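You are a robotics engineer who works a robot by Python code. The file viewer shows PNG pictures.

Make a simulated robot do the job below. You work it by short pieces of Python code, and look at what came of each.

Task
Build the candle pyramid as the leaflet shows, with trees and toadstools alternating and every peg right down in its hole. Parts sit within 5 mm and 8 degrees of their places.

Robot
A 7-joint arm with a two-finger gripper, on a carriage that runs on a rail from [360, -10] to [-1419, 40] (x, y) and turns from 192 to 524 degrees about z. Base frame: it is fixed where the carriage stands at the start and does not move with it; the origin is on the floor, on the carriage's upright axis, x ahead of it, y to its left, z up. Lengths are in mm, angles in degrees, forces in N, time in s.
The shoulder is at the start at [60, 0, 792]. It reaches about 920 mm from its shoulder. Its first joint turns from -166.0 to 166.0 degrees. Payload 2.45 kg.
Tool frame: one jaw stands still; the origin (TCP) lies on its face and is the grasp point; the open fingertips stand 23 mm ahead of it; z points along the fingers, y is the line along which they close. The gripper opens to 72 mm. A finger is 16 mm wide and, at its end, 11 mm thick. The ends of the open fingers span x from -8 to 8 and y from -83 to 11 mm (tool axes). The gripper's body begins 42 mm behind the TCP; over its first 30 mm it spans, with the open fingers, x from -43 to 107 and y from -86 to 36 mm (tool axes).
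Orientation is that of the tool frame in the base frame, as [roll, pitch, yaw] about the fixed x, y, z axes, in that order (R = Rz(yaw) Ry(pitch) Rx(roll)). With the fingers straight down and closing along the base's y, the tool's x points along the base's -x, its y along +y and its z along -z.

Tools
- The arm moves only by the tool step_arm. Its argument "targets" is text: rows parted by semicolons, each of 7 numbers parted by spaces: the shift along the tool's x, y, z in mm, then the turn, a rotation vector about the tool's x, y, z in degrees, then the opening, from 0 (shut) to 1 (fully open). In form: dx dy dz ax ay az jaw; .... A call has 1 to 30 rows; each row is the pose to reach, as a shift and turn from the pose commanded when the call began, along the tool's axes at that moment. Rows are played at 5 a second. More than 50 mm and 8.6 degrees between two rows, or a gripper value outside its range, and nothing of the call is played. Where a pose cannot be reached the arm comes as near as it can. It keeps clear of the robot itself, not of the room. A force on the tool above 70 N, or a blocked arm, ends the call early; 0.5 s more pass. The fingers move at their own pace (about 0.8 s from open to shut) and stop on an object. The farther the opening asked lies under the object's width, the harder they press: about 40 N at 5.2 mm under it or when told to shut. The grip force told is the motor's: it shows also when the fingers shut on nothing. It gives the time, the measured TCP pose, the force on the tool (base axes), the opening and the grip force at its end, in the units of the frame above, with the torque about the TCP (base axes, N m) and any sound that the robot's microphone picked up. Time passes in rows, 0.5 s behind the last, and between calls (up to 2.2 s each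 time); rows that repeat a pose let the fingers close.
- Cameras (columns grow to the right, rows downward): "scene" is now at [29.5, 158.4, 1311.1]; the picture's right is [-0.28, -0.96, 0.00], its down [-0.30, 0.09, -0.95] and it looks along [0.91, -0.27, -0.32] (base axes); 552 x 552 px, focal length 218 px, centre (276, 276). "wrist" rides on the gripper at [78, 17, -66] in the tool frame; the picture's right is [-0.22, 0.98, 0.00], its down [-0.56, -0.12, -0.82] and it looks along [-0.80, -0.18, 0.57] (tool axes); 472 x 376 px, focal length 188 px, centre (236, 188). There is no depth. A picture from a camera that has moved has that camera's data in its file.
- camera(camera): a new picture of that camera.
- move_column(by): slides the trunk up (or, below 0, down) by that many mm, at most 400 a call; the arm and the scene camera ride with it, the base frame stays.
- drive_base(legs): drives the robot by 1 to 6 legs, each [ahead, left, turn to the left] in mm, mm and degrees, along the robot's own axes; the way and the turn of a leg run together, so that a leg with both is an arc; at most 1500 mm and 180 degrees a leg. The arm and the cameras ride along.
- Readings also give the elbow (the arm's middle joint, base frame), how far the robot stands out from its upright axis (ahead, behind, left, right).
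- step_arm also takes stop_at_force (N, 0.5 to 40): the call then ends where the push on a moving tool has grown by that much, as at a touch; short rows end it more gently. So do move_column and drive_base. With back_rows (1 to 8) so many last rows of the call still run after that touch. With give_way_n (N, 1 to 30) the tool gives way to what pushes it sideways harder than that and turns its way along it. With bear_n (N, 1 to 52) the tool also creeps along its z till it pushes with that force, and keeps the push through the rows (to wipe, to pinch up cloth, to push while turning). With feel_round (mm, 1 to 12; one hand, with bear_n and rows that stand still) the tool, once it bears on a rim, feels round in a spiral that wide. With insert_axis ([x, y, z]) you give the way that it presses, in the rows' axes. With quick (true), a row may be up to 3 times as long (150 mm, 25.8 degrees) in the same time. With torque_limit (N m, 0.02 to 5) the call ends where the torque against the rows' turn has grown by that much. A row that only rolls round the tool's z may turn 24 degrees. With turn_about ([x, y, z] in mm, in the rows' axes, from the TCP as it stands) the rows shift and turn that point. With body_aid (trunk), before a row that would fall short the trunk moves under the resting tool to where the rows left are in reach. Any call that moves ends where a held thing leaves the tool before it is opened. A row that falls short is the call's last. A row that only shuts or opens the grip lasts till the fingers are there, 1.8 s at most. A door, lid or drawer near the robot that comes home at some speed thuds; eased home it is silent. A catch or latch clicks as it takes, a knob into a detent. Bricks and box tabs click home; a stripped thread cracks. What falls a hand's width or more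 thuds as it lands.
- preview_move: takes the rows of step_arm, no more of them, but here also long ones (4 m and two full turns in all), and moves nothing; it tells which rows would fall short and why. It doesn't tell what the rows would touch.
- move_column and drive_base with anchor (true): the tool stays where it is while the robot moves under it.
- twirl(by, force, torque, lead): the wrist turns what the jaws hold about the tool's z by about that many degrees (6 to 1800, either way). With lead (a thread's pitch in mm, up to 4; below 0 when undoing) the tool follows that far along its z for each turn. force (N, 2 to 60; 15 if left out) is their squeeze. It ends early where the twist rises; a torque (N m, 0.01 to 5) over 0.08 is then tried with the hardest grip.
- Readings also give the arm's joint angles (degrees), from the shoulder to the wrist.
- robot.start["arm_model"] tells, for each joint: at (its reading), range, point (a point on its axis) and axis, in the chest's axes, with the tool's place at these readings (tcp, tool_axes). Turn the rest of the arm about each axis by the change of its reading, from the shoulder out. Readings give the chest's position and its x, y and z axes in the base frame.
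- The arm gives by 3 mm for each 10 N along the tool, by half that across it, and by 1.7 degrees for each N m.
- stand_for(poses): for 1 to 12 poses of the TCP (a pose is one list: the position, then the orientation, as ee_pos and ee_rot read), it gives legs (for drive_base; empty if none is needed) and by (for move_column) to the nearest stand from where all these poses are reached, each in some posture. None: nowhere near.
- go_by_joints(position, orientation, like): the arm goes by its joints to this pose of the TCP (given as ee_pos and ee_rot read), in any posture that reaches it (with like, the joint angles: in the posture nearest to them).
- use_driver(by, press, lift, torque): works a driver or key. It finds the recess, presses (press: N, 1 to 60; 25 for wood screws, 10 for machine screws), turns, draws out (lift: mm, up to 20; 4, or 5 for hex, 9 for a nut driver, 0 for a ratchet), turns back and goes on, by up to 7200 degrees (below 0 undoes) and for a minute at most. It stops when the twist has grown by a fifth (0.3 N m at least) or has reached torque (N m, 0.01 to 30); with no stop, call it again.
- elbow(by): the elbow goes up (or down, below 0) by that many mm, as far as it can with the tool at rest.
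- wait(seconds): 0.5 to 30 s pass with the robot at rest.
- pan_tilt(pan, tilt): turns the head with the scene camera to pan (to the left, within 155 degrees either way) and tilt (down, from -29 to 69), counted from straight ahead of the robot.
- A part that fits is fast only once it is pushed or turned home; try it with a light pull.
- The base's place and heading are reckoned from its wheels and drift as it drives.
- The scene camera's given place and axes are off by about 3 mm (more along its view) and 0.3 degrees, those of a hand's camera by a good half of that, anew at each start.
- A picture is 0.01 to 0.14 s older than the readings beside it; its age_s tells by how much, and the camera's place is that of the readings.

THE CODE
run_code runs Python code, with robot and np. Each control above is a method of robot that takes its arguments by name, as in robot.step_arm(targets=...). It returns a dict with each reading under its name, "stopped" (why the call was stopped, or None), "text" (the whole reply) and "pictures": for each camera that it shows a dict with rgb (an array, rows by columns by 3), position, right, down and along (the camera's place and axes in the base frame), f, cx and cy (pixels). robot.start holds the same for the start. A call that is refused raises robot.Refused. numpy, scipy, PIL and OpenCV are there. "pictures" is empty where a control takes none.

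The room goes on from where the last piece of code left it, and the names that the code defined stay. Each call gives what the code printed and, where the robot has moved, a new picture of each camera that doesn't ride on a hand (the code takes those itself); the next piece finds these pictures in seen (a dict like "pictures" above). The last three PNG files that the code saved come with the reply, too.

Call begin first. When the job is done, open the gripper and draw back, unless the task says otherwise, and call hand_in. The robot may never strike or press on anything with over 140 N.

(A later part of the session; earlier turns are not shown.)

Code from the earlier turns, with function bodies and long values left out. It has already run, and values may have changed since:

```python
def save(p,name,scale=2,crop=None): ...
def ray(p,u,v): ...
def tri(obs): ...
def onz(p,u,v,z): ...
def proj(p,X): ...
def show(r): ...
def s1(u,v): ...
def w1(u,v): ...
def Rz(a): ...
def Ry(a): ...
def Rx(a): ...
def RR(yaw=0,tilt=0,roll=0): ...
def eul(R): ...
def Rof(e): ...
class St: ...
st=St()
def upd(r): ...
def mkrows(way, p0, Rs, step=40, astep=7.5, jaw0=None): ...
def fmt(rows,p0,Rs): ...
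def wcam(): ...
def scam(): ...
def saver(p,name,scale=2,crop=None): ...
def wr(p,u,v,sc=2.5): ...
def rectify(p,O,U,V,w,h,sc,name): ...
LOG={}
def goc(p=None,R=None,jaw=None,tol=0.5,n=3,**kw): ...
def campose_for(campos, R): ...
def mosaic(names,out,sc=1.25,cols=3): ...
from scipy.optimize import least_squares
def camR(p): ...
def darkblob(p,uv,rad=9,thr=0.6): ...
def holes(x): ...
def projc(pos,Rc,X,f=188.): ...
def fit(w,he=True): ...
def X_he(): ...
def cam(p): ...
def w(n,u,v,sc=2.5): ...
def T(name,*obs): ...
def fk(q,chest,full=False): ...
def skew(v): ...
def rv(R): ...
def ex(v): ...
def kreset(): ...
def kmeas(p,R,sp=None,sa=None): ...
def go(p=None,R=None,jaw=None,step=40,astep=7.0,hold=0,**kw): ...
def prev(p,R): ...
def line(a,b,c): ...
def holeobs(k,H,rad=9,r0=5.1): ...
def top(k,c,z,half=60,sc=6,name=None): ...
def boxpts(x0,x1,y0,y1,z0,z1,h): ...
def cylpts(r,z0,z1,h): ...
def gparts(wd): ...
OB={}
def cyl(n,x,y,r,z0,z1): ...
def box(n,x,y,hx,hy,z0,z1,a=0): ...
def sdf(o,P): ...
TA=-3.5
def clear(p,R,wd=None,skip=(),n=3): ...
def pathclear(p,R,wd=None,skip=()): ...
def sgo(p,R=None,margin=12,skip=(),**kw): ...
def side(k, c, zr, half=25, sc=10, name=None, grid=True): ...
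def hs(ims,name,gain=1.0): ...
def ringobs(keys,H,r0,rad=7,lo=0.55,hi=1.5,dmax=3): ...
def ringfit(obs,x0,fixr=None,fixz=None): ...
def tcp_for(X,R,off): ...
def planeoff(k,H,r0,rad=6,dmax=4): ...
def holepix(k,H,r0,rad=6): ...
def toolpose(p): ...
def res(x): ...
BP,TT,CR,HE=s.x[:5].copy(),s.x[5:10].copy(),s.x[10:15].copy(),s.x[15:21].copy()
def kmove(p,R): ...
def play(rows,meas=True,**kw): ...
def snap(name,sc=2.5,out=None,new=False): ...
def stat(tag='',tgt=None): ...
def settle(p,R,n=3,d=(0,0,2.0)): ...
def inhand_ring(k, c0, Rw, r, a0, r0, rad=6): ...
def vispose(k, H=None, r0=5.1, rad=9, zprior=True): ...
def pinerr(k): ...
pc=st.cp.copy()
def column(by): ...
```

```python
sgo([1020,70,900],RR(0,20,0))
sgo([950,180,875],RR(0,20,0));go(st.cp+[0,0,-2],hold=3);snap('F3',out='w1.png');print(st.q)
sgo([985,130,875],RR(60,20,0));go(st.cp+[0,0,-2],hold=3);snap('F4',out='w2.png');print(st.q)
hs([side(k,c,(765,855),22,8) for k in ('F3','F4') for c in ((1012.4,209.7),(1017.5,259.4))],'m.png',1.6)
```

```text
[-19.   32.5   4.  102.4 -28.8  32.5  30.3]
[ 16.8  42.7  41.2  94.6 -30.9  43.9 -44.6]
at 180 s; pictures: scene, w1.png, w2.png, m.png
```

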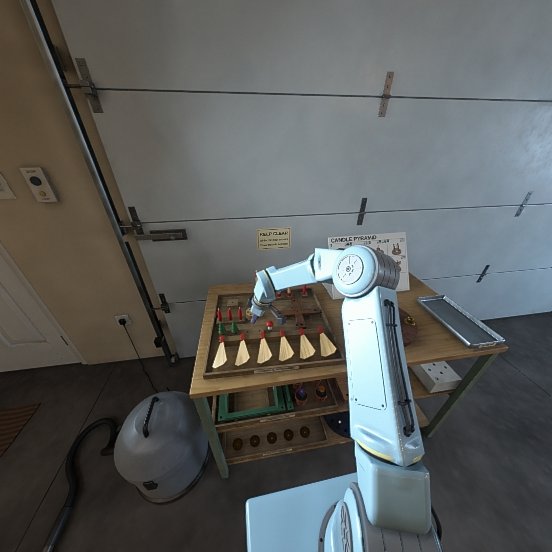

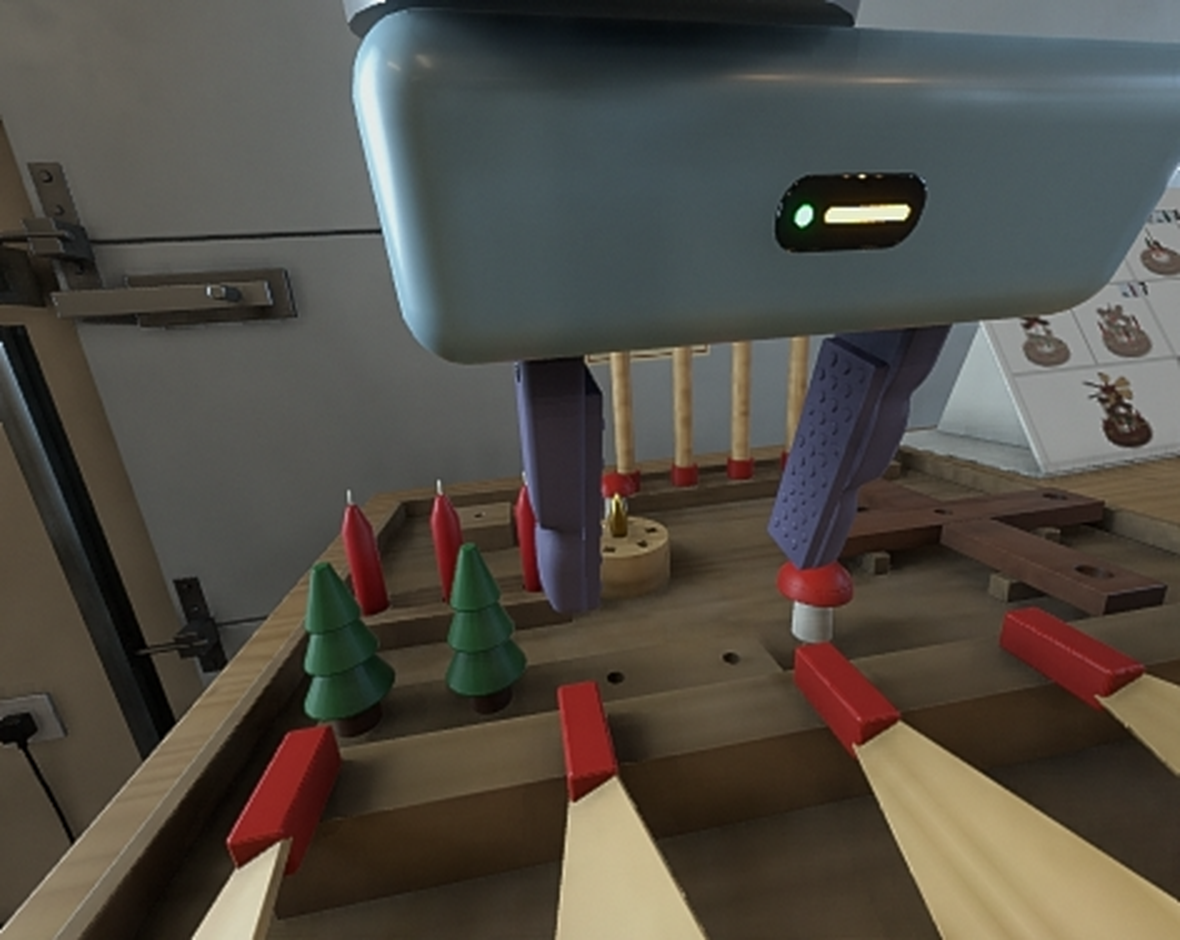

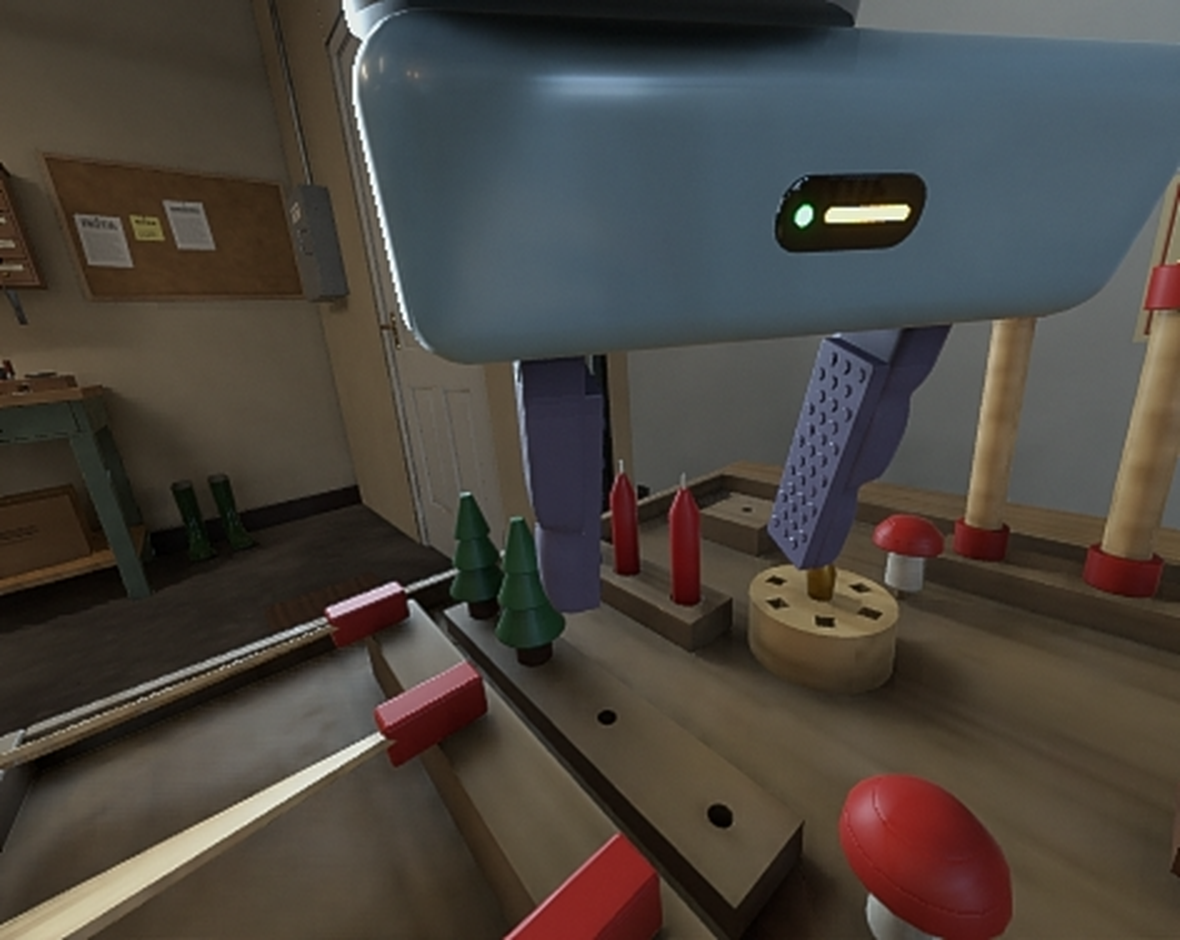

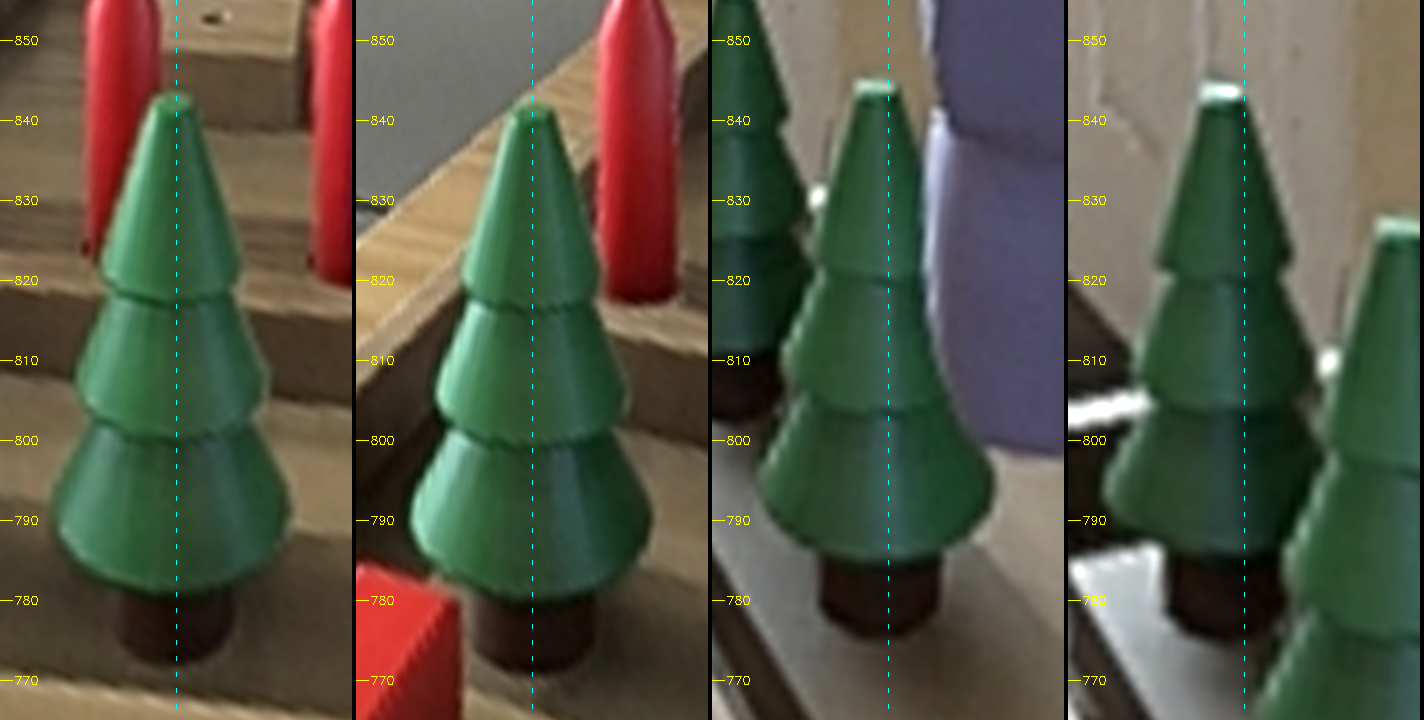

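```python
def sc_red(im):
    im=im.astype(float);return (im[...,0]-0.5*(im[...,1]+im[...,2]))/(im.sum(-1)/3+15)
def sc_green(im):
    im=im.astype(float);return (im[...,1]-im[...,0])/(im.sum(-1)/3+15)
def edges(k,c,zr,fn,thr,rr,half=24,sc=6):
    im=side(k,c,zr,half,sc,grid=False);s=fn(im);out=[];m=int(half*sc)
    for y in range(im.shape[0]):
        row=s[y]
        if row[m]<thr: continue
        l=m
        while l>1 and row[l]>thr:l-=1
        r=m
        while r<len(row)-2 and row[r]>thr:r+=1
        if l<=1 or r>=len(row)-2 or im[y,l].sum()==0 or im[y,r].sum()==0: continue
        lf=l+(thr-row[l])/(row[l+1]-row[l]);rf=r-(thr-row[r])/(row[r-1]-row[r])
        wd=(rf-lf)/sc/2
        if rr[0]<wd<rr[1]: out.append(((lf+rf)/2/sc-half,wd,zr[1]-y/sc))
    return np.array(out)
def axisfit(keys,c,zr,fn,thr,rr,verbose=True,it=2):
    c=np.array(c[:2],float)
    for _ in range(it):
        A=[];b=[];ks=[];W=[]
        for k in keys:
            cm=cam(k);X=np.r_[c,np.mean(zr)];uv=proj(cm,X)
            if (X-cm['position'])@cm['along']<20 or not(8<uv[0]<464 and 8<uv[1]<368):continue
            d=c-cm['position'][:2];hd=np.linalg.norm(d);d/=hd
            if hd<0.5*(cm['position'][2]-X[2]):continue
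            e=edges(k,c,zr,fn,thr,rr)
            if len(e)<8: continue
            A.append([d[1],-d[0]]);b.append(np.median(e[:,0]));ks.append((k,round(float(np.median(e[:,1])),1)));W.append(1/np.hypot(0.45 if 'fix' not in LOG[k] else 0.3,np.linalg.norm(X-cm['position'])*0.0015))
        A=np.array(A);b=np.array(b);W=np.array(W)
        s=least_squares(lambda x:np.r_[(A@x-b)*W,x/5],np.zeros(2),loss='soft_l1');c=c+s.x
    sd=np.sqrt(np.diag(np.linalg.inv(s.jac.T@s.jac)))
    if verbose: print(c.round(2),'sd',sd.round(2),[(k,w_,round(float(r),1)) for (k,w_),r in zip(ks,b-A@s.x)])
    return c
TK=['T1','T2','T3','T4','T5','T6','U1','U2','U3','V1','V3','V5','E0','E15','F1','F2','F3','F4','V7','V9']
TOAD=[axisfit(TK,c,(796,803),sc_red,0.62,(13.5,16.3)) for c in ((1013.7,72.6),(1174,117.1))]
TREE=[axisfit(TK,c,(790,797),sc_green,0.06,(12.8,16)) for c in ((1016,259.4),(1011,209.7))]
o=ringobs(TK,[np.array([1009.1,162.3,780.5]),np.array([1006,115.1,780.5])],3.4,7,0.6,1.4,5)
for j in (0,1): print(tri([(cam(k),*uv) for k,jj,uv,_ in o if jj==j]))
```

```text
[1013.95   73.32] sd [0.37 0.46] [('T1', 14.5, 1.0), ('T3', 14.5, -0.7), ('T4', 14.4, 0.3), ('T6', 14.9, 0.1), ('V1', 15.0, 0.2), ('V3', 15.0, -0.3), ('V5', 15.1, 1.2), ('E0', 15.3, 0.2), ('E15', 15.3, 0.2)]
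[1175.24  116.77] sd [0.42 0.46] [('T1', 13.6, -0.0), ('T6', 13.8, -0.3), ('U1', 14.4, -0.5), ('U2', 14.8, -0.0), ('V3', 14.6, 0.2), ('F2', 13.9, 4.4)]
code37:16: RuntimeWarning: invalid value encountered in scalar divide
  lf=l+(thr-row[l])/(row[l+1]-row[l]);rf=r-(thr-row[r])/(row[r-1]-row[r])
[1014.31  259.07] sd [2.69 1.46] [('T2', 15.2, -0.0), ('F3', 14.9, 0.0)]
[1011.55  211.14] sd [0.81 0.7 ] [('T1', 14.8, -0.2), ('T2', 15.1, 0.3), ('T3', 15.4, -1.3), ('F3', 14.6, 0.6), ('F4', 14.9, -0.4)]
(array([1008.3,  162.5,  780.3]), [0.5, 0.4, 1.7, 0.2, 0.4, 0.3, 1.3, 0.3, 0.2, 0.7, 0.6])
(array([1005.4,  114.6,  780.1]), [0.5, 1.2, 0.2, 0.2, 0.2, 0.2, 0.5, 1.2, 0.6, 0.5, 0.5])
at 180 s; pictures: none, as the robot has not moved
```

```python
TREE=[np.array([1014.2,258.4]),np.array([1011.3,210.5])]
T('b2 block back-l',('T4',583,785),('F3',558,686),('T3',695,528))
T('b2 block back-r',('T4',612,781),('F3',595,681),('T3',716,526))
T('b2 block front-l',('T4',592,895),('F3',569,800),('T3',707,580))
T('b2 block front-r',('T4',629,891),('F3',616,775),('T3',731,575))
T('b2 tip a',('T2',374,858),('T3',718,767))
T('b2 tip b',('T2',396,886),('T3',756,790))
T('b2 tip c',('T2',467,874),('T3',833,775))
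T('b2 tip d',('T2',496,831),('T3',851,740))
ims=[top(k,(900,85),812,250,2.2) for k in ('T2','E0')]
hs(ims,'m.png',1.3)
```

```text
b2 block back-l (array([973.7, 187.5, 809.8]), [1.4, 0.5, 1.6])
b2 block back-r (array([972.1, 176.4, 810.8]), [0.6, 0.2, 0.7])
b2 block front-l (array([944.8, 189.7, 801.2]), [1.1, 0.4, 1.3])
b2 block front-r (array([942.8, 178.2, 807.4]), [0.8, 0.6, 1.1])
b2 tip a (array([861.4, 214.6, 785.3]), [0.9, 0.9])
b2 tip b (array([850. , 203.9, 792.9]), [0.1, 0.1])
b2 tip c (array([847.5, 175.5, 809.4]), [0.0, 0.0])
b2 tip d (array([857.2, 163.9, 815.3]), [0.0, 0.0])
at 180 s; pictures: none, as the robot has not moved
```

View /workdir/runs/start0/m.png

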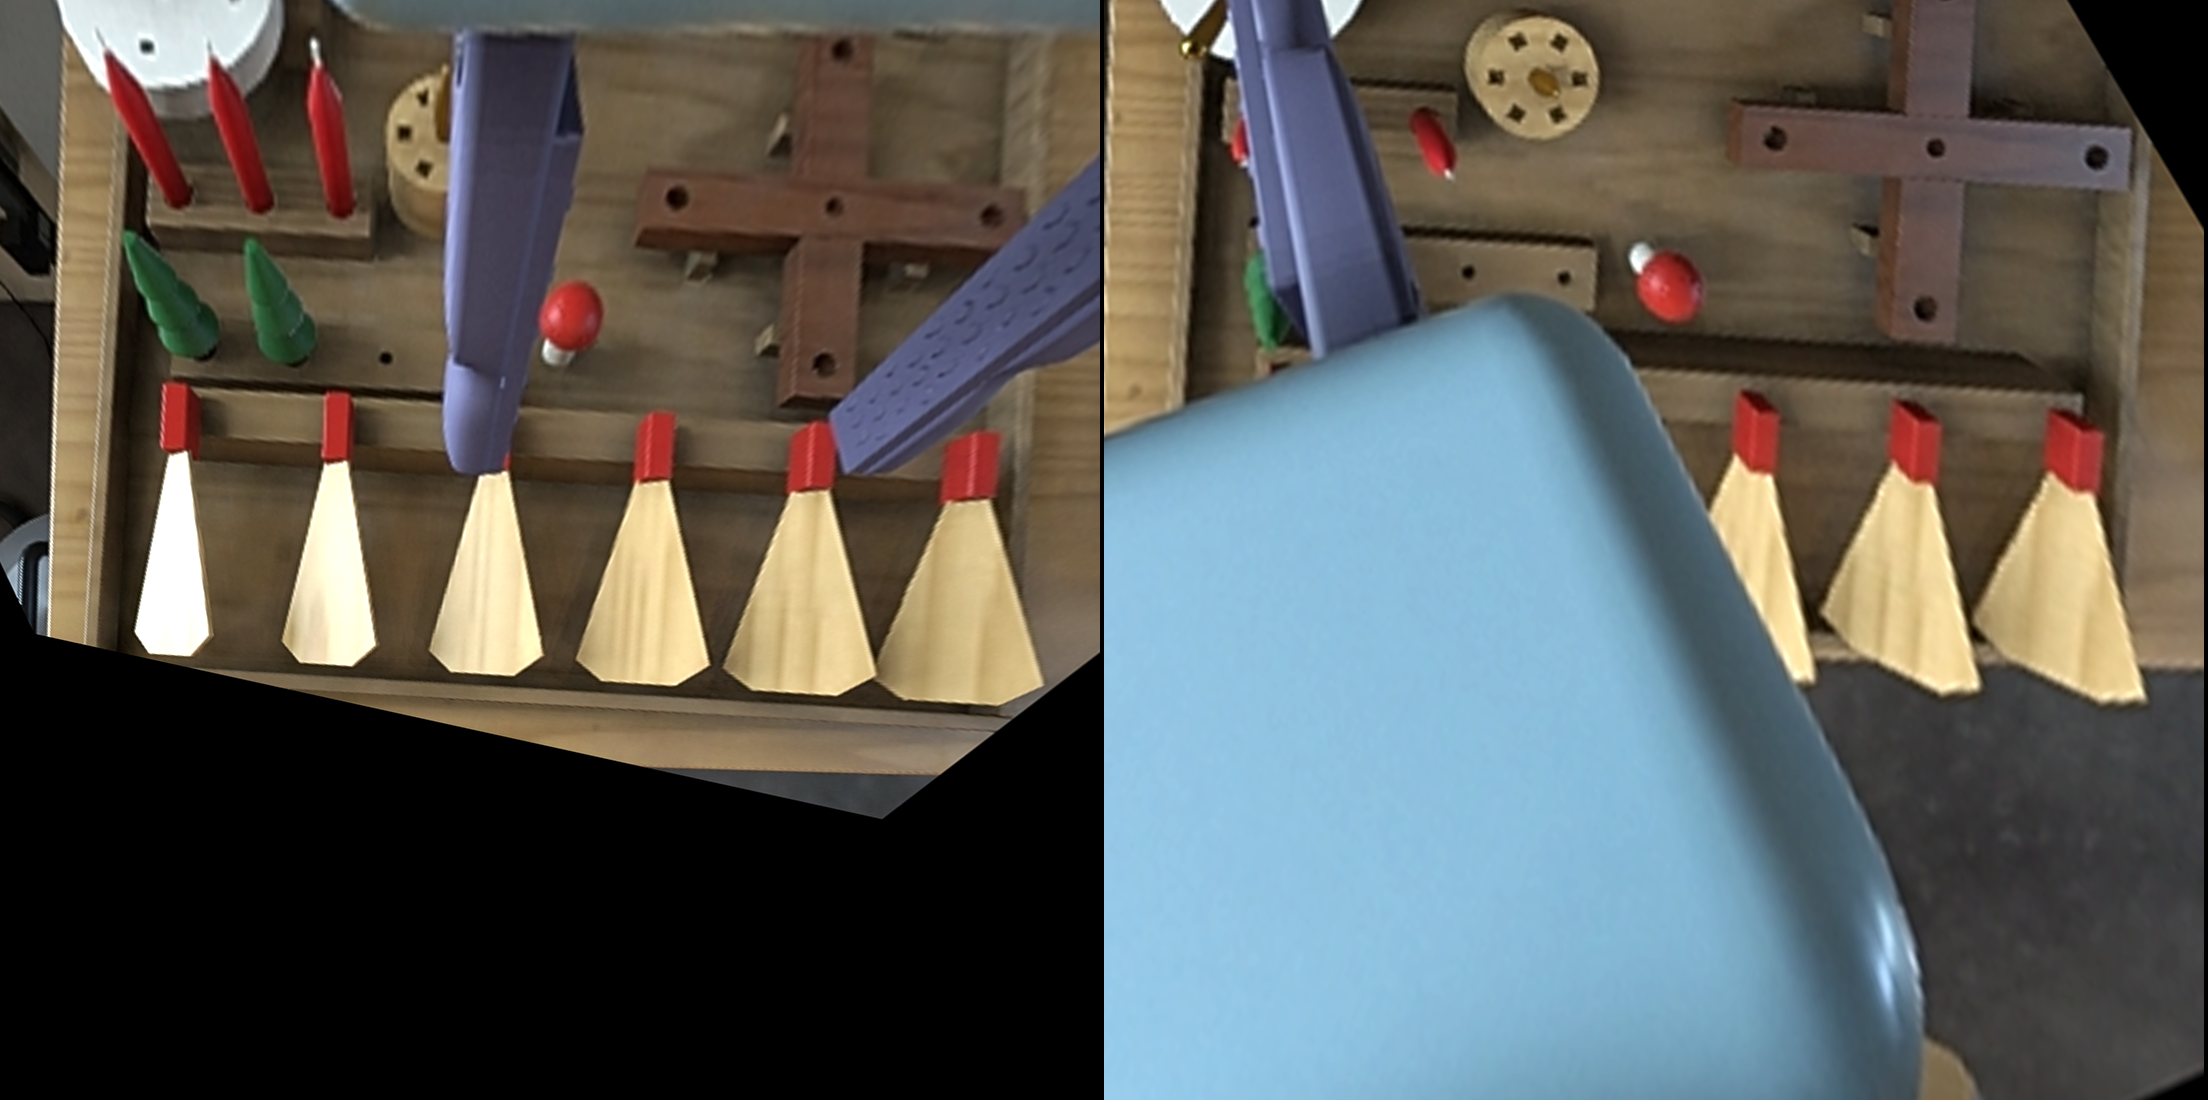

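```python
GC=np.vstack([boxpts(60,90,-3,38,-100,-47,5),boxpts(90,108,-3,38,-100,-56,5)])
OB.pop('bladesrack')
ux=np.array([np.cos(np.radians(TA)),np.sin(np.radians(TA))]);uy=np.array([-ux[1],ux[0]])
BL=[np.array([958.5,183.])+uy*72*(1-i) for i in range(6)]
for i,b in enumerate(BL):
    box('bblk%d'%i,*b,16,6,790,810,TA)
    box('bvA%d'%i,*(b-ux*40),26,17,785,811,TA);box('bvB%d'%i,*(b-ux*88),24,26,783,817,TA)
box('brail',*(BL[0]/2+BL[5]/2+ux*6),10,195,760,795,TA)
box('frack',1009.8,186.5,17,87,760,780.3,TA);box('crack',1087,225.7,14,55,760,784,TA);box('prack',1214,22,14,90,760,784,TA);box('tblock',1171.6,264.6,28,28,760,790,TA)
box('tray',1030,75,215,235,760,768,TA)
for j in (0,1):
    cyl('tree%d'%j,*TREE[j],15,780,800);cyl('treetop%d'%j,*TREE[j],10,780,843);cyl('toad%d'%j,*TOAD[j],15,768,812)
def best_yaw(X,off,tilt,wd,skip,yaws=range(-90,91,15),roll=0):
    for yw in yaws:
        R=RR(yw,tilt,roll);p=tcp_for(X,R,off);wr_=p-R[:,2]*182
        print(yw,clear(p,R,wd,skip,2),round(np.linalg.norm(wr_-np.array(st.r['chest position'])-[60,0,0])))
print('toad0');best_yaw(np.r_[TOAD[0],799],[0,-18,12],24,38,('toad0',))
print('tree0');best_yaw(np.r_[TREE[0],792.5],[2,-18,16],24,38,('tree0','treetop0','frack'),range(-75,76,25))
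print('tree1');best_yaw(np.r_[TREE[1],792.5],[2,-18,16],24,38,('tree0','treetop0','tree1','treetop1','frack'),range(-75,76,25))
print('toad1');best_yaw(np.r_[TOAD[1],799],[0,-18,12],24,38,('toad1',),range(-45,61,15))
for k in ('V8','V9','V10'):
    pos,R,n=vispose(k);LOG[k]['fix']=(pos,R);print(k,n)
x=np.r_[BP[:2],810.7,34,25.9];o=ringobs(['V8','V9','V10'],holes(x),3.4,6,0.7,1.3,4);DT,e=ringfit(o,x,34);print(len(o),DT,e)
```

```text
toad0
-90 [(7.5, 'cam', 'can2'), (7.7, 'cam', 'treetop1')] 638
-75 [(-9.1, 'cam', 'treetop1'), (12.0, 'mov', 'brail')] 618
-60 [(0.3, 'cam', 'treetop1'), (7.1, 'cam', 'bblk1')] 597
-45 [(6.2, 'cam', 'bvA1'), (6.3, 'cam', 'bblk1')] 577
-30 [(5.6, 'cam', 'bvA1'), (6.4, 'fix', 'frack')] 558
-15 [(5.2, 'cam', 'bvB2'), (5.3, 'cam', 'bvA2')] 542
0 [(0.2, 'cam', 'bvB2'), (5.3, 'cam', 'bvA2')] 531
15 [(0.2, 'cam', 'bvB2'), (0.2, 'cam', 'bvB3')] 525
30 [(0.2, 'cam', 'bvB3'), (5.3, 'cam', 'bvA3')] 526
45 [(0.4, 'cam', 'bvB3'), (5.3, 'cam', 'bvA3')] 533
60 [(6.2, 'cam', 'bvA4'), (7.2, 'cam', 'bblk4')] 545
75 [(5.3, 'cam', 'bvA4'), (7.2, 'cam', 'bblk4')] 562
90 [(6.3, 'cam', 'bblk4'), (15.5, 'fix', 'brail')] 582
tree0
-75 [(-1.0, 'mov', 'bblk0'), (3.2, 'mov', 'brail')] 691
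-50 [(1.1, 'mov', 'bblk0'), (5.8, 'mov', 'brail')] 657
-25 [(-0.2, 'mov', 'tree1'), (4.8, 'mov', 'treetop1')] 623
0 [(-1.8, 'cam', 'bvB0'), (0.1, 'mov', 'tree1')] 594
25 [(-2.8, 'mov', 'treetop1'), (-2.7, 'cam', 'bvB0')] 578
50 [(-5.4, 'body', 'treetop1'), (-1.8, 'cam', 'bvB1')] 578
75 [(-7.8, 'body', 'treetop1'), (-0.0, 'fix', 'bblk0')] 595
tree1
-75 [(3.2, 'mov', 'brail'), (9.7, 'mov', 'bblk1')] 665
-50 [(5.8, 'mov', 'brail'), (7.4, 'mov', 'bblk1')] 631
-25 [(2.9, 'cam', 'bvB0'), (3.3, 'cam', 'bvA0')] 597
0 [(-1.8, 'cam', 'bvB0'), (3.3, 'cam', 'bvA0')] 570
25 [(-1.8, 'cam', 'bvB1'), (3.3, 'cam', 'bvA1')] 556
50 [(3.3, 'cam', 'bvB2'), (4.2, 'cam', 'bvA2')] 559
75 [(3.3, 'cam', 'bvA2'), (4.1, 'body', 'can2')] 578
toad1
-45 [(-5.0, 'cam', 'can1'), (8.8, 'body', 'hubtip')] 743
-30 [(-5.8, 'cam', 'can1'), (-5.3, 'cam', 'can2')] 724
-15 [(-6.0, 'cam', 'can2'), (8.8, 'body', 'hubtip')] 708
0 [(4.8, 'cam', 'can2'), (8.8, 'body', 'hubtip')] 697
15 [(1.1, 'body', 'pil1'), (8.8, 'body', 'hubtip')] 691
30 [(0.6, 'body', 'pil0'), (3.2, 'body', 'pil1')] 691
45 [(-8.1, 'body', 'pil0'), (0.5, 'body', 'pil1')] 697
60 [(-9.1, 'body', 'pil0'), (-7.6, 'body', 'pil1')] 708
V8 4
V9 3
V10 2
8 [ 966.91442551 -400.99599411  810.89958091   34.00016458   28.13459034] 0.07076312061937207
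at 180 s; pictures: none, as the robot has not moved
```

```python
def approach(X,R,off,wd,skip,hts=(45,25,12,0),gap=4,margin=3,via=None):
    X=np.array(X,float);off=np.array(off,float)
    o2=off-[0,gap,0]
    print('clear at grasp',clear(tcp_for(X,R,o2),R,wd,skip))
    sgo(tcp_for(X+[0,0,hts[0]+25],R,o2),R,jaw=wd/71.8,hold=2)
    for h in hts:
        r=sgo(tcp_for(X+[0,0,h],R,o2),R,margin=margin,skip=skip,step=8,hold=3,stop_at_force=3)
        if r['stopped']: raise Exception('touch')
    stat('at grasp')
def lateral(c,zr,fn,thr,rr,k='tmp'):
    p=LOG[k];p['fix']=(st.cp.copy(),st.cR.copy())
    e=edges(k,c,zr,fn,thr,rr);return e
sgo([985,100,900],RR(0,20))
Rg=RR(-30,20);Xg=np.r_[TOAD[0],799.5];off=np.array([0,-15,13.])
approach(Xg,Rg,off,40,('toad0',))
p=snap('G1',out='w1.png');p['fix']=(st.cp.copy(),st.cR.copy())
side('G1',TOAD[0],(755,830),25,9,'m.png');
```

```text
clear at grasp [(7.4, 'fix', 'frack'), (14.5, 'cam', 'bvA1'), (15.3, 'cam', 'bblk1')]
at grasp cmd [1019.3   91.9  811.7] meas-cmd [-0.4 -0.1 -0. ] [-0.17  0.08 -0.01] F [-0.2 -0.6  0.4] M [-0.01  0.02  0.  ] w 39.9 g 0.1
at 190 s; pictures: scene, w1.png, m.png
```

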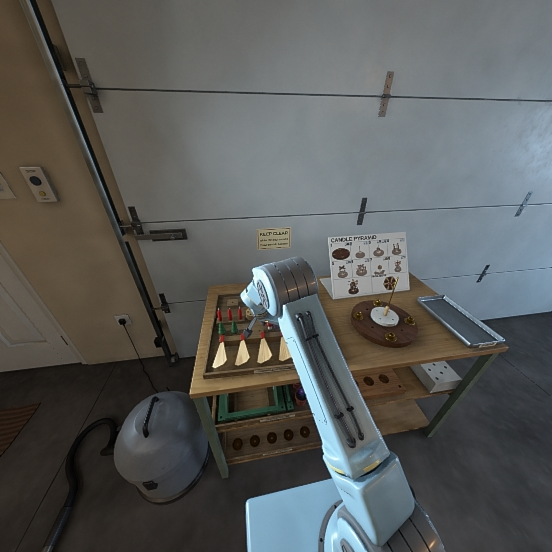

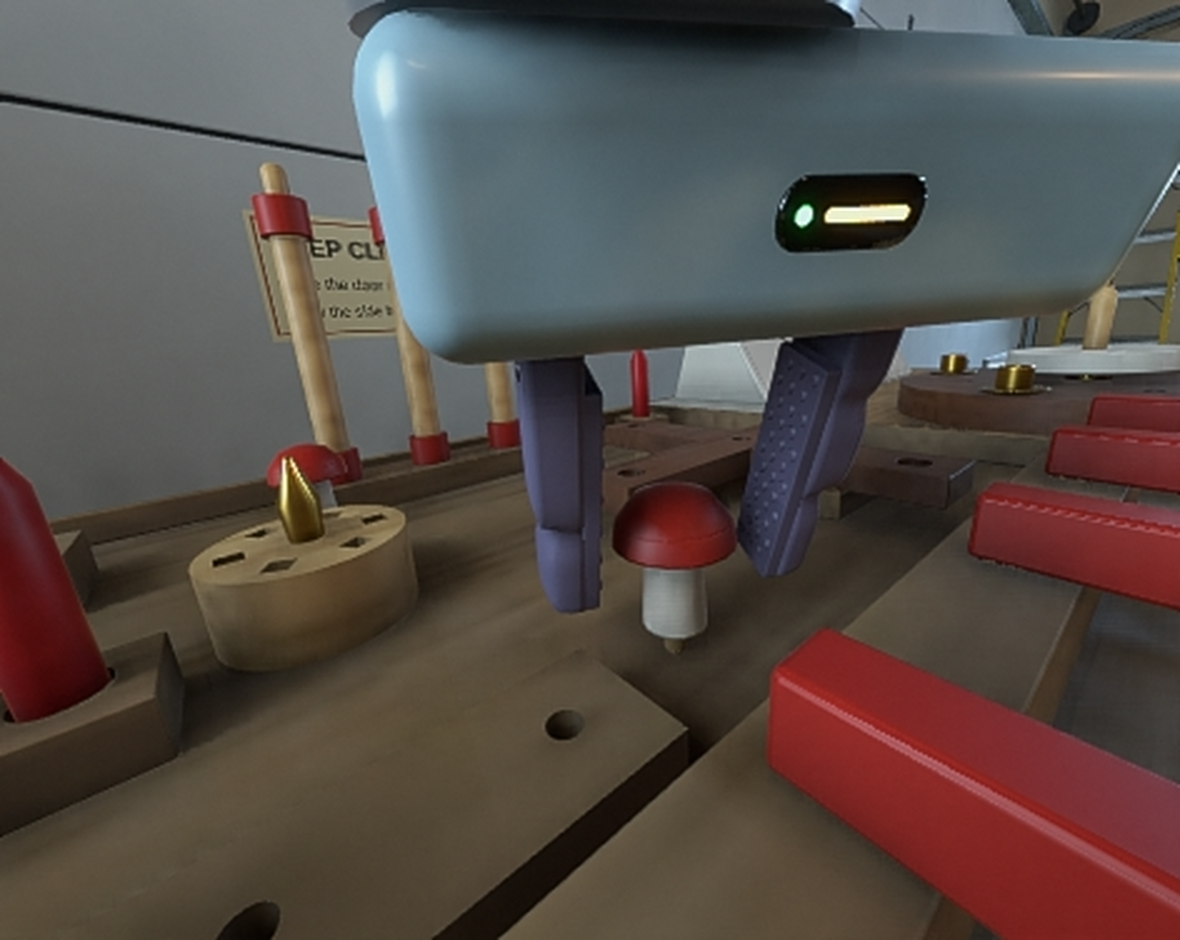

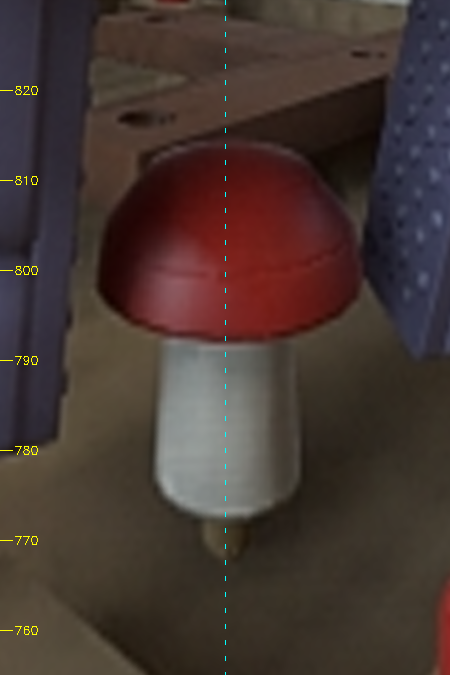

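```python
go(tcp_for(Xg,Rg,off-[0,0.4,0]),Rg,hold=3);stat()
p=snap('G2');p['fix']=(st.cp.copy(),st.cR.copy());a=side('G2',TOAD[0],(755,830),25,8)
pg=st.cp.copy()
go(jaw=25.5/71.8,hold=4,meas=False);stat('shut')
p=snap('G3');p['fix']=(st.cp.copy(),st.cR.copy());b=side('G3',TOAD[0],(755,830),25,8)
go(pg+[0,0,30],step=8,hold=2);stat('up')
p=snap('G4');p['fix']=(pg.copy(),st.cR.copy());c=side('G4',TOAD[0],(755,830),25,8)
hs([a,b,c],'m.png',1.5)
```

```text
cmd [1017.9   88.3  811.6] meas-cmd [ 0.3 -1.3 -0.2] [-0.18  0.08 -0.  ] F [0.4 0.3 0.4] M [ 0.01  0.01 -0.01] w 39.9 g 0.0
shut cmd [1017.9   88.3  811.6] meas-cmd [ 0.3 -1.3 -0.2] [-0.18  0.08 -0.01] F [-0.8  0.5  0.3] M [ 0.01  0.   -0.02] w 28.2 g 20.4
up cmd [1018.3   87.9  841.3] meas-cmd [ 0.4 -0.4 -0.3] [-0.11  0.06  0.01] F [ 0.6  0.7 -0.3] M [0. 0. 0.] w 28.2 g 20.0
at 194 s; pictures: scene, m.png
```

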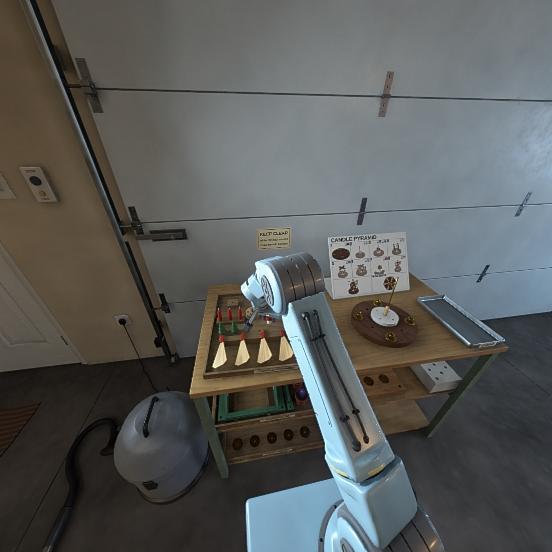

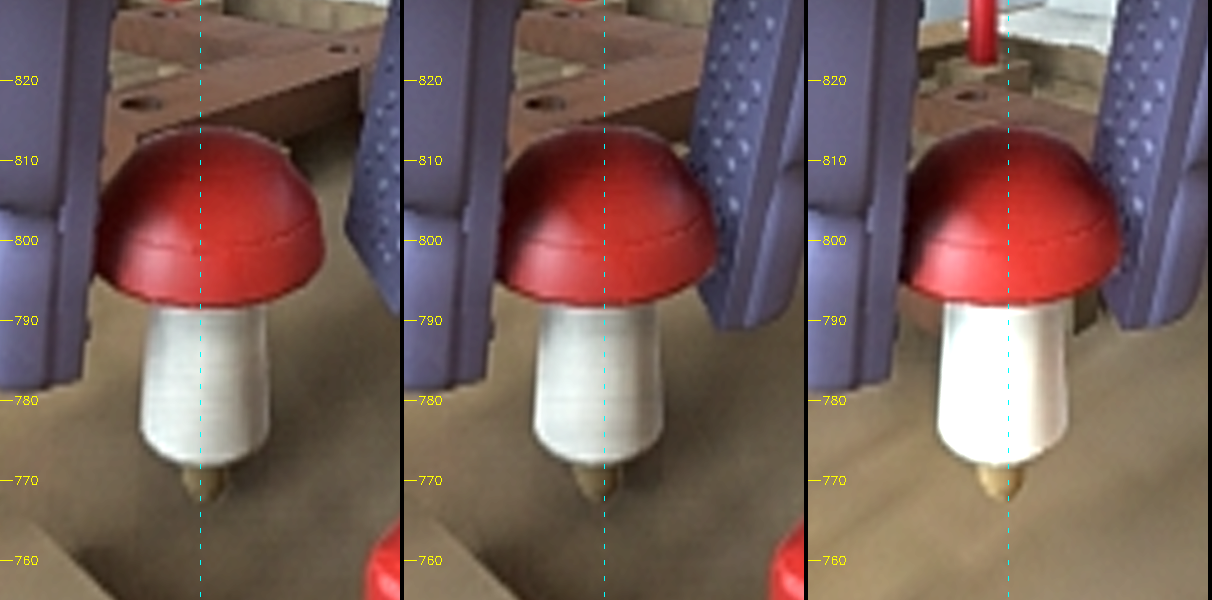

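```python
def sethold(k,c,tipz,pg,R,dU_tip,dU_top,topz):
    cm=cam(k);d=np.array(c[:2])-cm['position'][:2];d/=np.linalg.norm(d);U=np.array([d[1],-d[0],0])
    tip=np.r_[c[:2],tipz]+U*dU_tip;tp=np.r_[c[:2],topz]+U*dU_top
    st.tip=R.T@(tip-pg);a=tip-tp;st.ax=R.T@a/np.linalg.norm(a);print('tip',st.tip.round(2),'ax',st.ax.round(3))
sethold('G4',TOAD[0],768,pg,st.cR,-0.9,-0.4,799)
OB.pop('toad0')
def placeR(yaw,tilt,roll=0):
    R=RR(yaw,tilt,roll);return ex(np.cross(R@st.ax,[0,0,-1]))@R
def landmarks(k,sets):
    p=LOG[k];pos,R=toolpose(p);t,Rc=X_he();ob=[]
    p.pop('fix',None)
    for H,r0,rad in sets:
        for _,j,uv,a in ringobs([k],H,r0,rad,0.72,1.35,4): ob.append((H[j],uv))
    if not ob: return pos,R,0
    def f(x):
        Rn=ex(np.radians(x[3:]))@R;pn=pos+x[:3]
        return np.r_[np.concatenate([(projc(pn+Rn@t,Rn@Rc,X)-uv)/0.2 for X,uv in ob]),x[:3]/0.5,x[3:]/0.04]
    s=least_squares(f,np.zeros(6),loss='soft_l1',f_scale=2);p['fix']=(pos+s.x[:3],ex(np.radians(s.x[3:]))@R)
    return p['fix'][0],p['fix'][1],len(ob)
def vis(k='tmp',sets=None):
    snap(k);pos,R,n=landmarks(k,sets or LM);return pos+R@st.tip,n
LM=[(holes(BP),5.1,12),(holes(DT),3.4,9)]
def hover(Hh,R,hts=(14,8,4)):
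    for h in hts:
        go(tcp_for(Hh+[0,0,h],R,st.tip),R,step=10,hold=3,stop_at_force=3);tip,n=vis();print(h,'tip err',(tip-Hh-[0,0,h]).round(2),n)
        pos,Rv=LOG['tmp'].get('fix',(None,None))
        if n: kmeas(pos,Rv,0.45,np.radians(0.08))
Hh=holes(DT)[2];Rp=placeR(22,20);print(Hh,clear(tcp_for(Hh-[0,0,9],Rp,st.tip),Rp,30,('disc',)))
sgo(st.cp+[0,0,70]);sgo([900,-200,930],RR(0,20));sgo(tcp_for(Hh+[-45,-20,60],Rp,st.tip),Rp,hold=2)
sgo(tcp_for(Hh+[0,0,25],Rp,st.tip),Rp,margin=6,hold=2);hover(Hh,Rp);print(st.q)
snap('G5',out='w1.png');side('G5',Hh,(795,865),25,9,'m.png');
```

```text
tip [ 10.86 -13.99  42.54] ax [0.337 0.018 0.941]
[ 936.93164054 -417.02857958  810.89958091] [(6.7, 'body', 'shaft'), (8.7, 'wrist', 'shaft'), (18.1, 'fix', 'sleeve')]
14 tip err [-0.71 -0.69 -0.17] 5
8 tip err [-0.57  0.12 -0.42] 4
4 tip err [ 0.36 -0.17  0.64] 4
[ 58.4  49.8  29.9  76.4 -22.4  55.4 -72.8]
at 202 s; pictures: scene, w1.png, m.png
```

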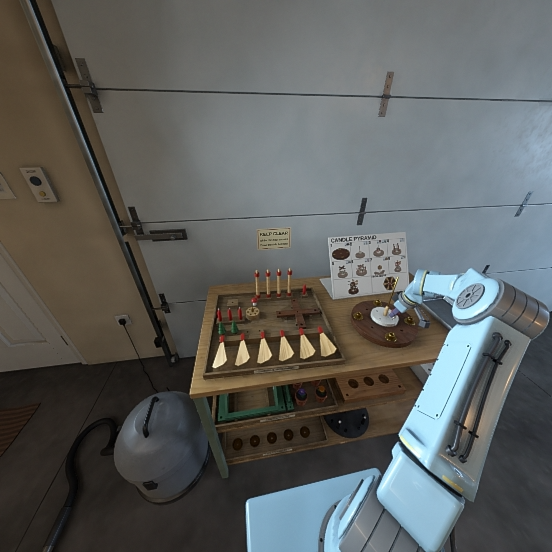

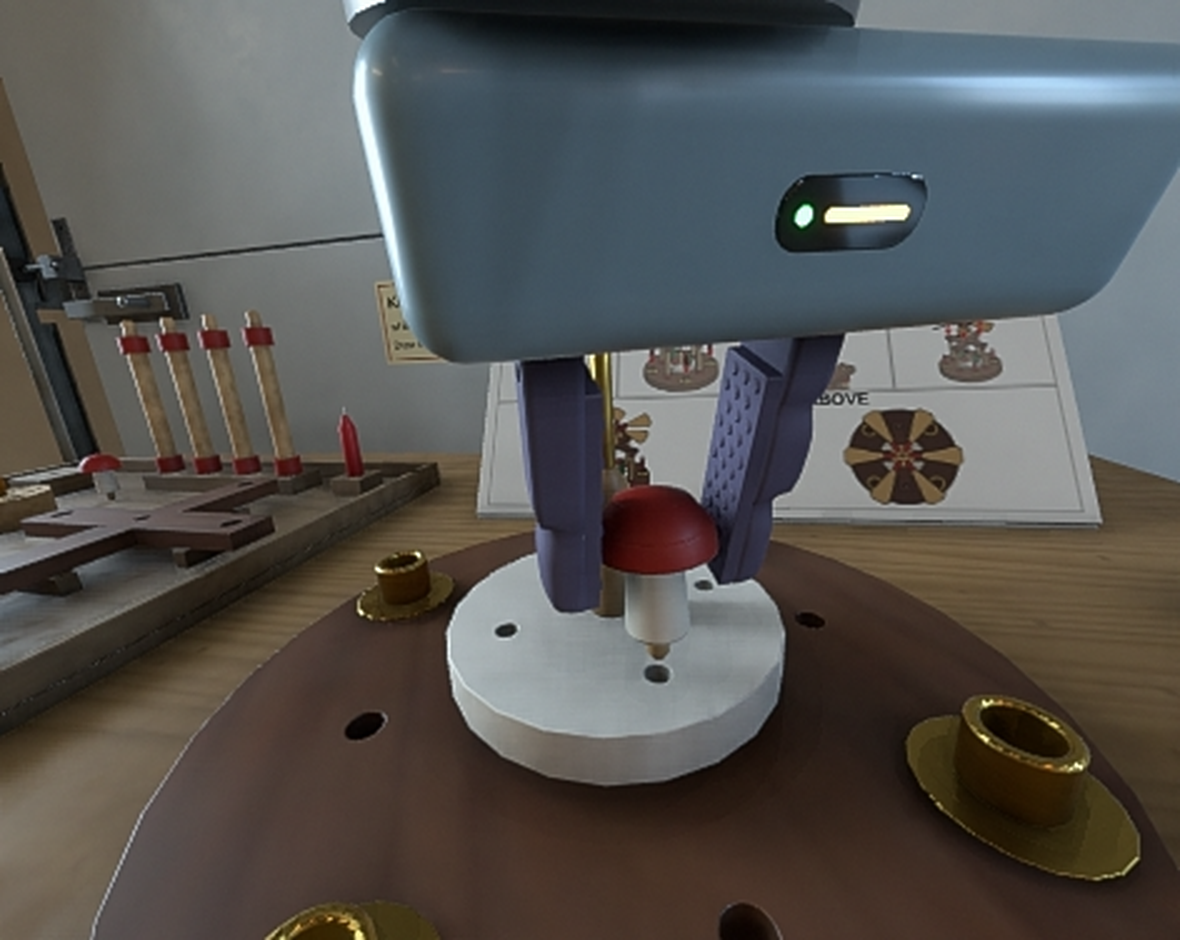

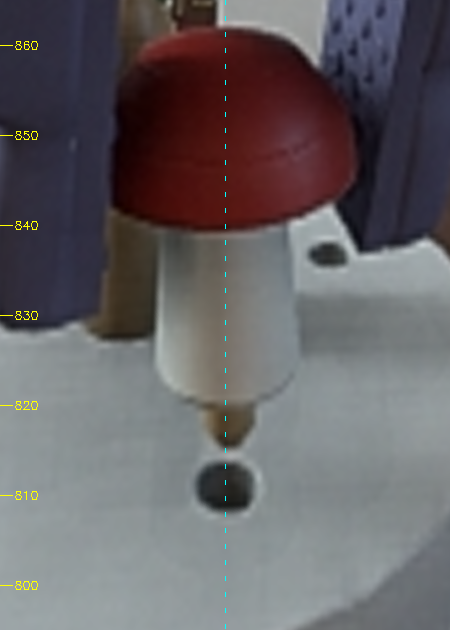

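```python
def sink(Hh,maxdepth,fstop=4.0,stepz=2.0,corr=True,verbose=True):
    tip,n=vis()
    for i in range(30):
        h=tip[2]-Hh[2]
        c=-0.6*(tip-Hh)[:2] if (corr and h>-1 and n) else np.zeros(2)
        r=go(st.cp+np.r_[c,-stepz],hold=3,meas=False);tip,n=vis()
        if verbose: print((tip-Hh).round(1),n,'F',st.F,'M',st.M)
        if r['stopped'] or st.F[2]>fstop or np.linalg.norm(st.F[:2])>6 or tip[2]-Hh[2]<-maxdepth: break
    return tip-Hh
sink(Hh,13,3.0)
snap('G6',out='w1.png');side('G6',Hh,(795,865),25,9,'m.png');
```

```text
[0.7 1.  2.5] 3 F [ 0.  -0.3 -0.3] M [-0.03 -0.02  0.04]
[ 0.4 -0.  -0.6] 4 F [ 0.4 -0.6 -0.2] M [-0.02  0.01  0.  ]
[ 0.1  0.3 -1.3] 4 F [0.2 0.5 0.1] M [ 0.    0.05 -0.01]
[ 0.  -0.5 -3.4] 3 F [ 0.3 -0.4 -0.8] M [ 0.02 -0.01  0.05]
[-0.2 -0.7 -5.4] 3 F [ 0.3 -1.1 -1. ] M [-0.04 -0.01  0.01]
[-0.1 -0.8 -7.8] 3 F [-1.1 -0.1 -0.1] M [ 0.05  0.01 -0.04]
[-0.2 -0.8 -9.5] 3 F [-0.1 -0.3  1.6] M [-0.04 -0.01  0.02]
[ 0.4 -1.  -9.7] 3 F [-0.7  0.4  4.7] M [ 0.01 -0.01 -0.01]
at 210 s; pictures: scene, w1.png, m.png
```

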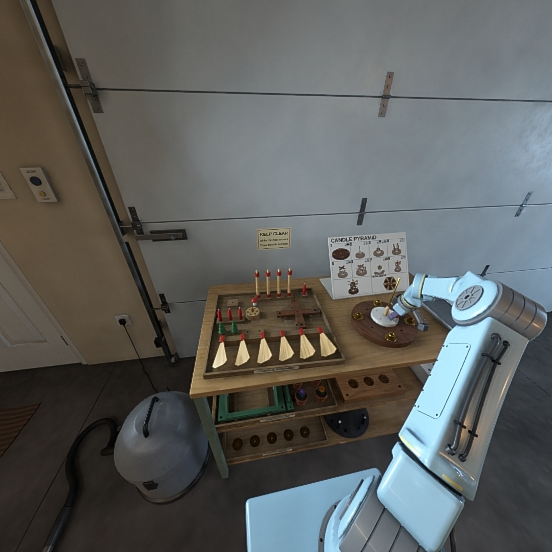

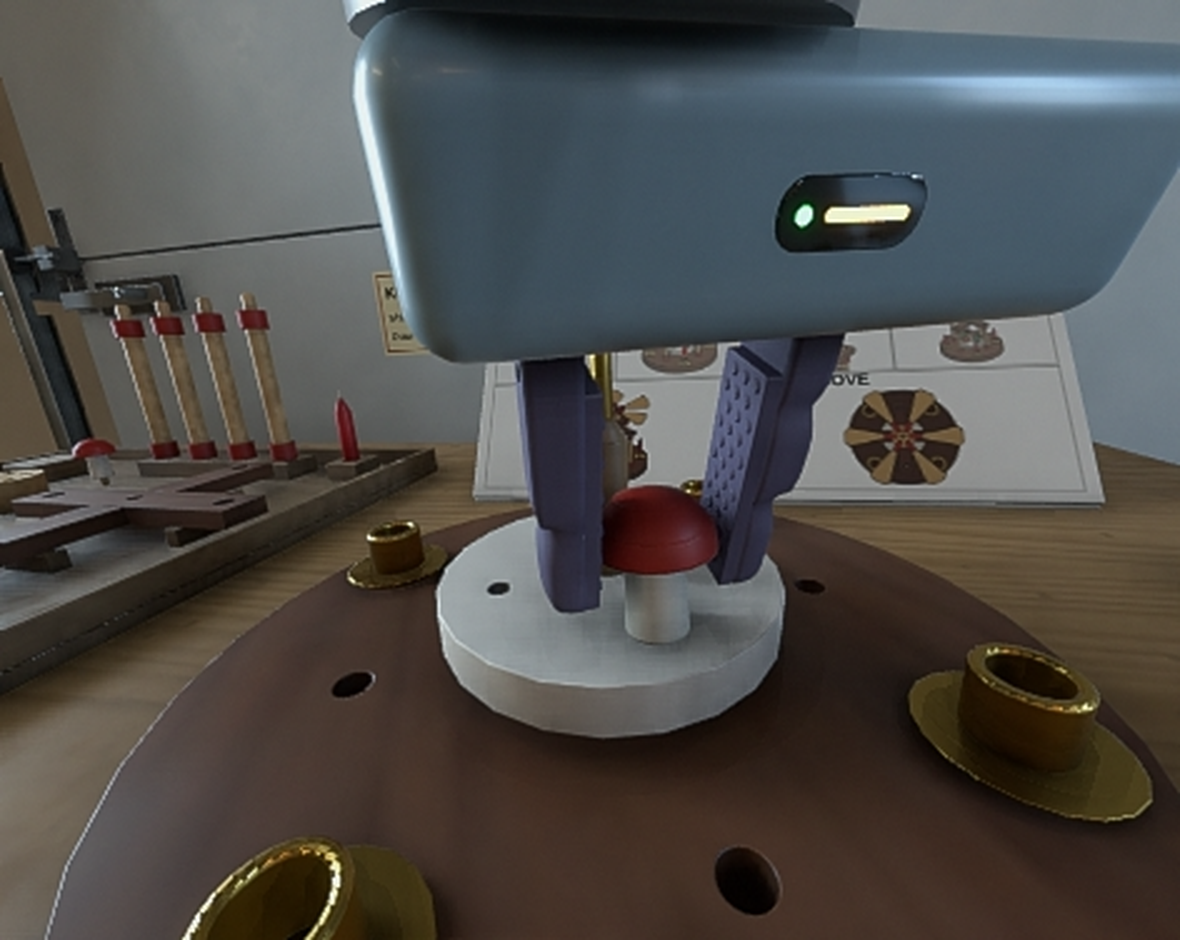

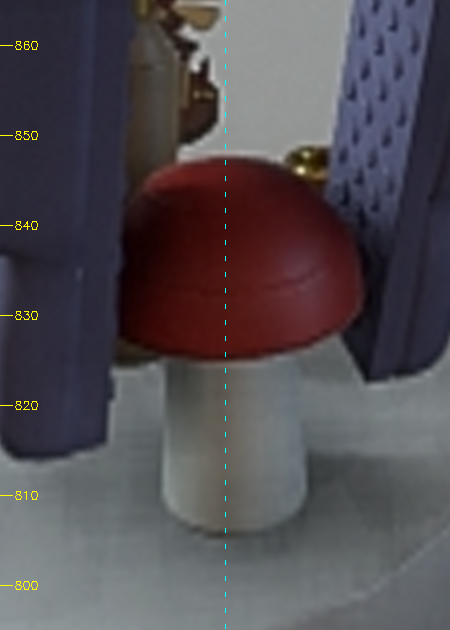

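```python
def release(wd,shift=3.5,relax=1.0,up=(0,0,0),back=45):
    go(st.cp+[0,0,relax],hold=1,meas=False)
    go(jaw=wd/71.8,hold=3,meas=False)
    go(st.cp+st.cR@np.array([0,shift,0]),hold=2,meas=False);snap('rel')
    if back: go(st.cp-st.cR[:,2]*back+np.array(up),step=10,stop_at_force=4)
release(38)
cyl('fig2',*Hh[:2],15,810,847)
snap('G7',out='w1.png')
sgo(st.cp+[-50,-10,50],margin=6);sgo([900,-200,940],RR(0,20));sgo([990,190,930],RR(-20,20))
Rg=RR(-25,20);Xg=np.r_[TREE[1],792.5];off=np.array([2,-15,16.])
approach(Xg,Rg,off,38,('tree1','treetop1'),hts=(60,35,15,6,0),gap=3,margin=1.5)
p=snap('G1',out='w2.png');p['fix']=(st.cp.copy(),st.cR.copy())
side('G1',TREE[1],(760,850),25,9,'m.png');
```

```text
clear at grasp [(0.8, 'fix', 'tree0'), (1.6, 'body', 'treetop0'), (1.6, 'fix', 'treetop0')]
Traceback (most recent call last):
  File "code44", line 12, in <module>
    approach(Xg,Rg,off,38,('tree1','treetop1'),hts=(60,35,15,6,0),gap=3,margin=1.5)
    ~~~~~~~~^^^^^^^^^^^^^^^^^^^^^^^^^^^^^^^^^^^^^^^^^^^^^^^^^^^^^^^^^^^^^^^^^^^^^^^
  File "code40", line 8, in approach
    r=sgo(tcp_for(X+[0,0,h],R,o2),R,margin=margin,skip=skip,step=8,hold=3,stop_at_force=3)
  File "code22", line 52, in sgo
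    if c[0]<margin: raise Exception('clearance %s'%(c,))
                    ^^^^^^^^^^^^^^^^^^^^^^^^^^^^^^^^^^^^
Exception: clearance (0.8, 'fix', 'tree0')
at 227 s; pictures: scene, w1.png
```

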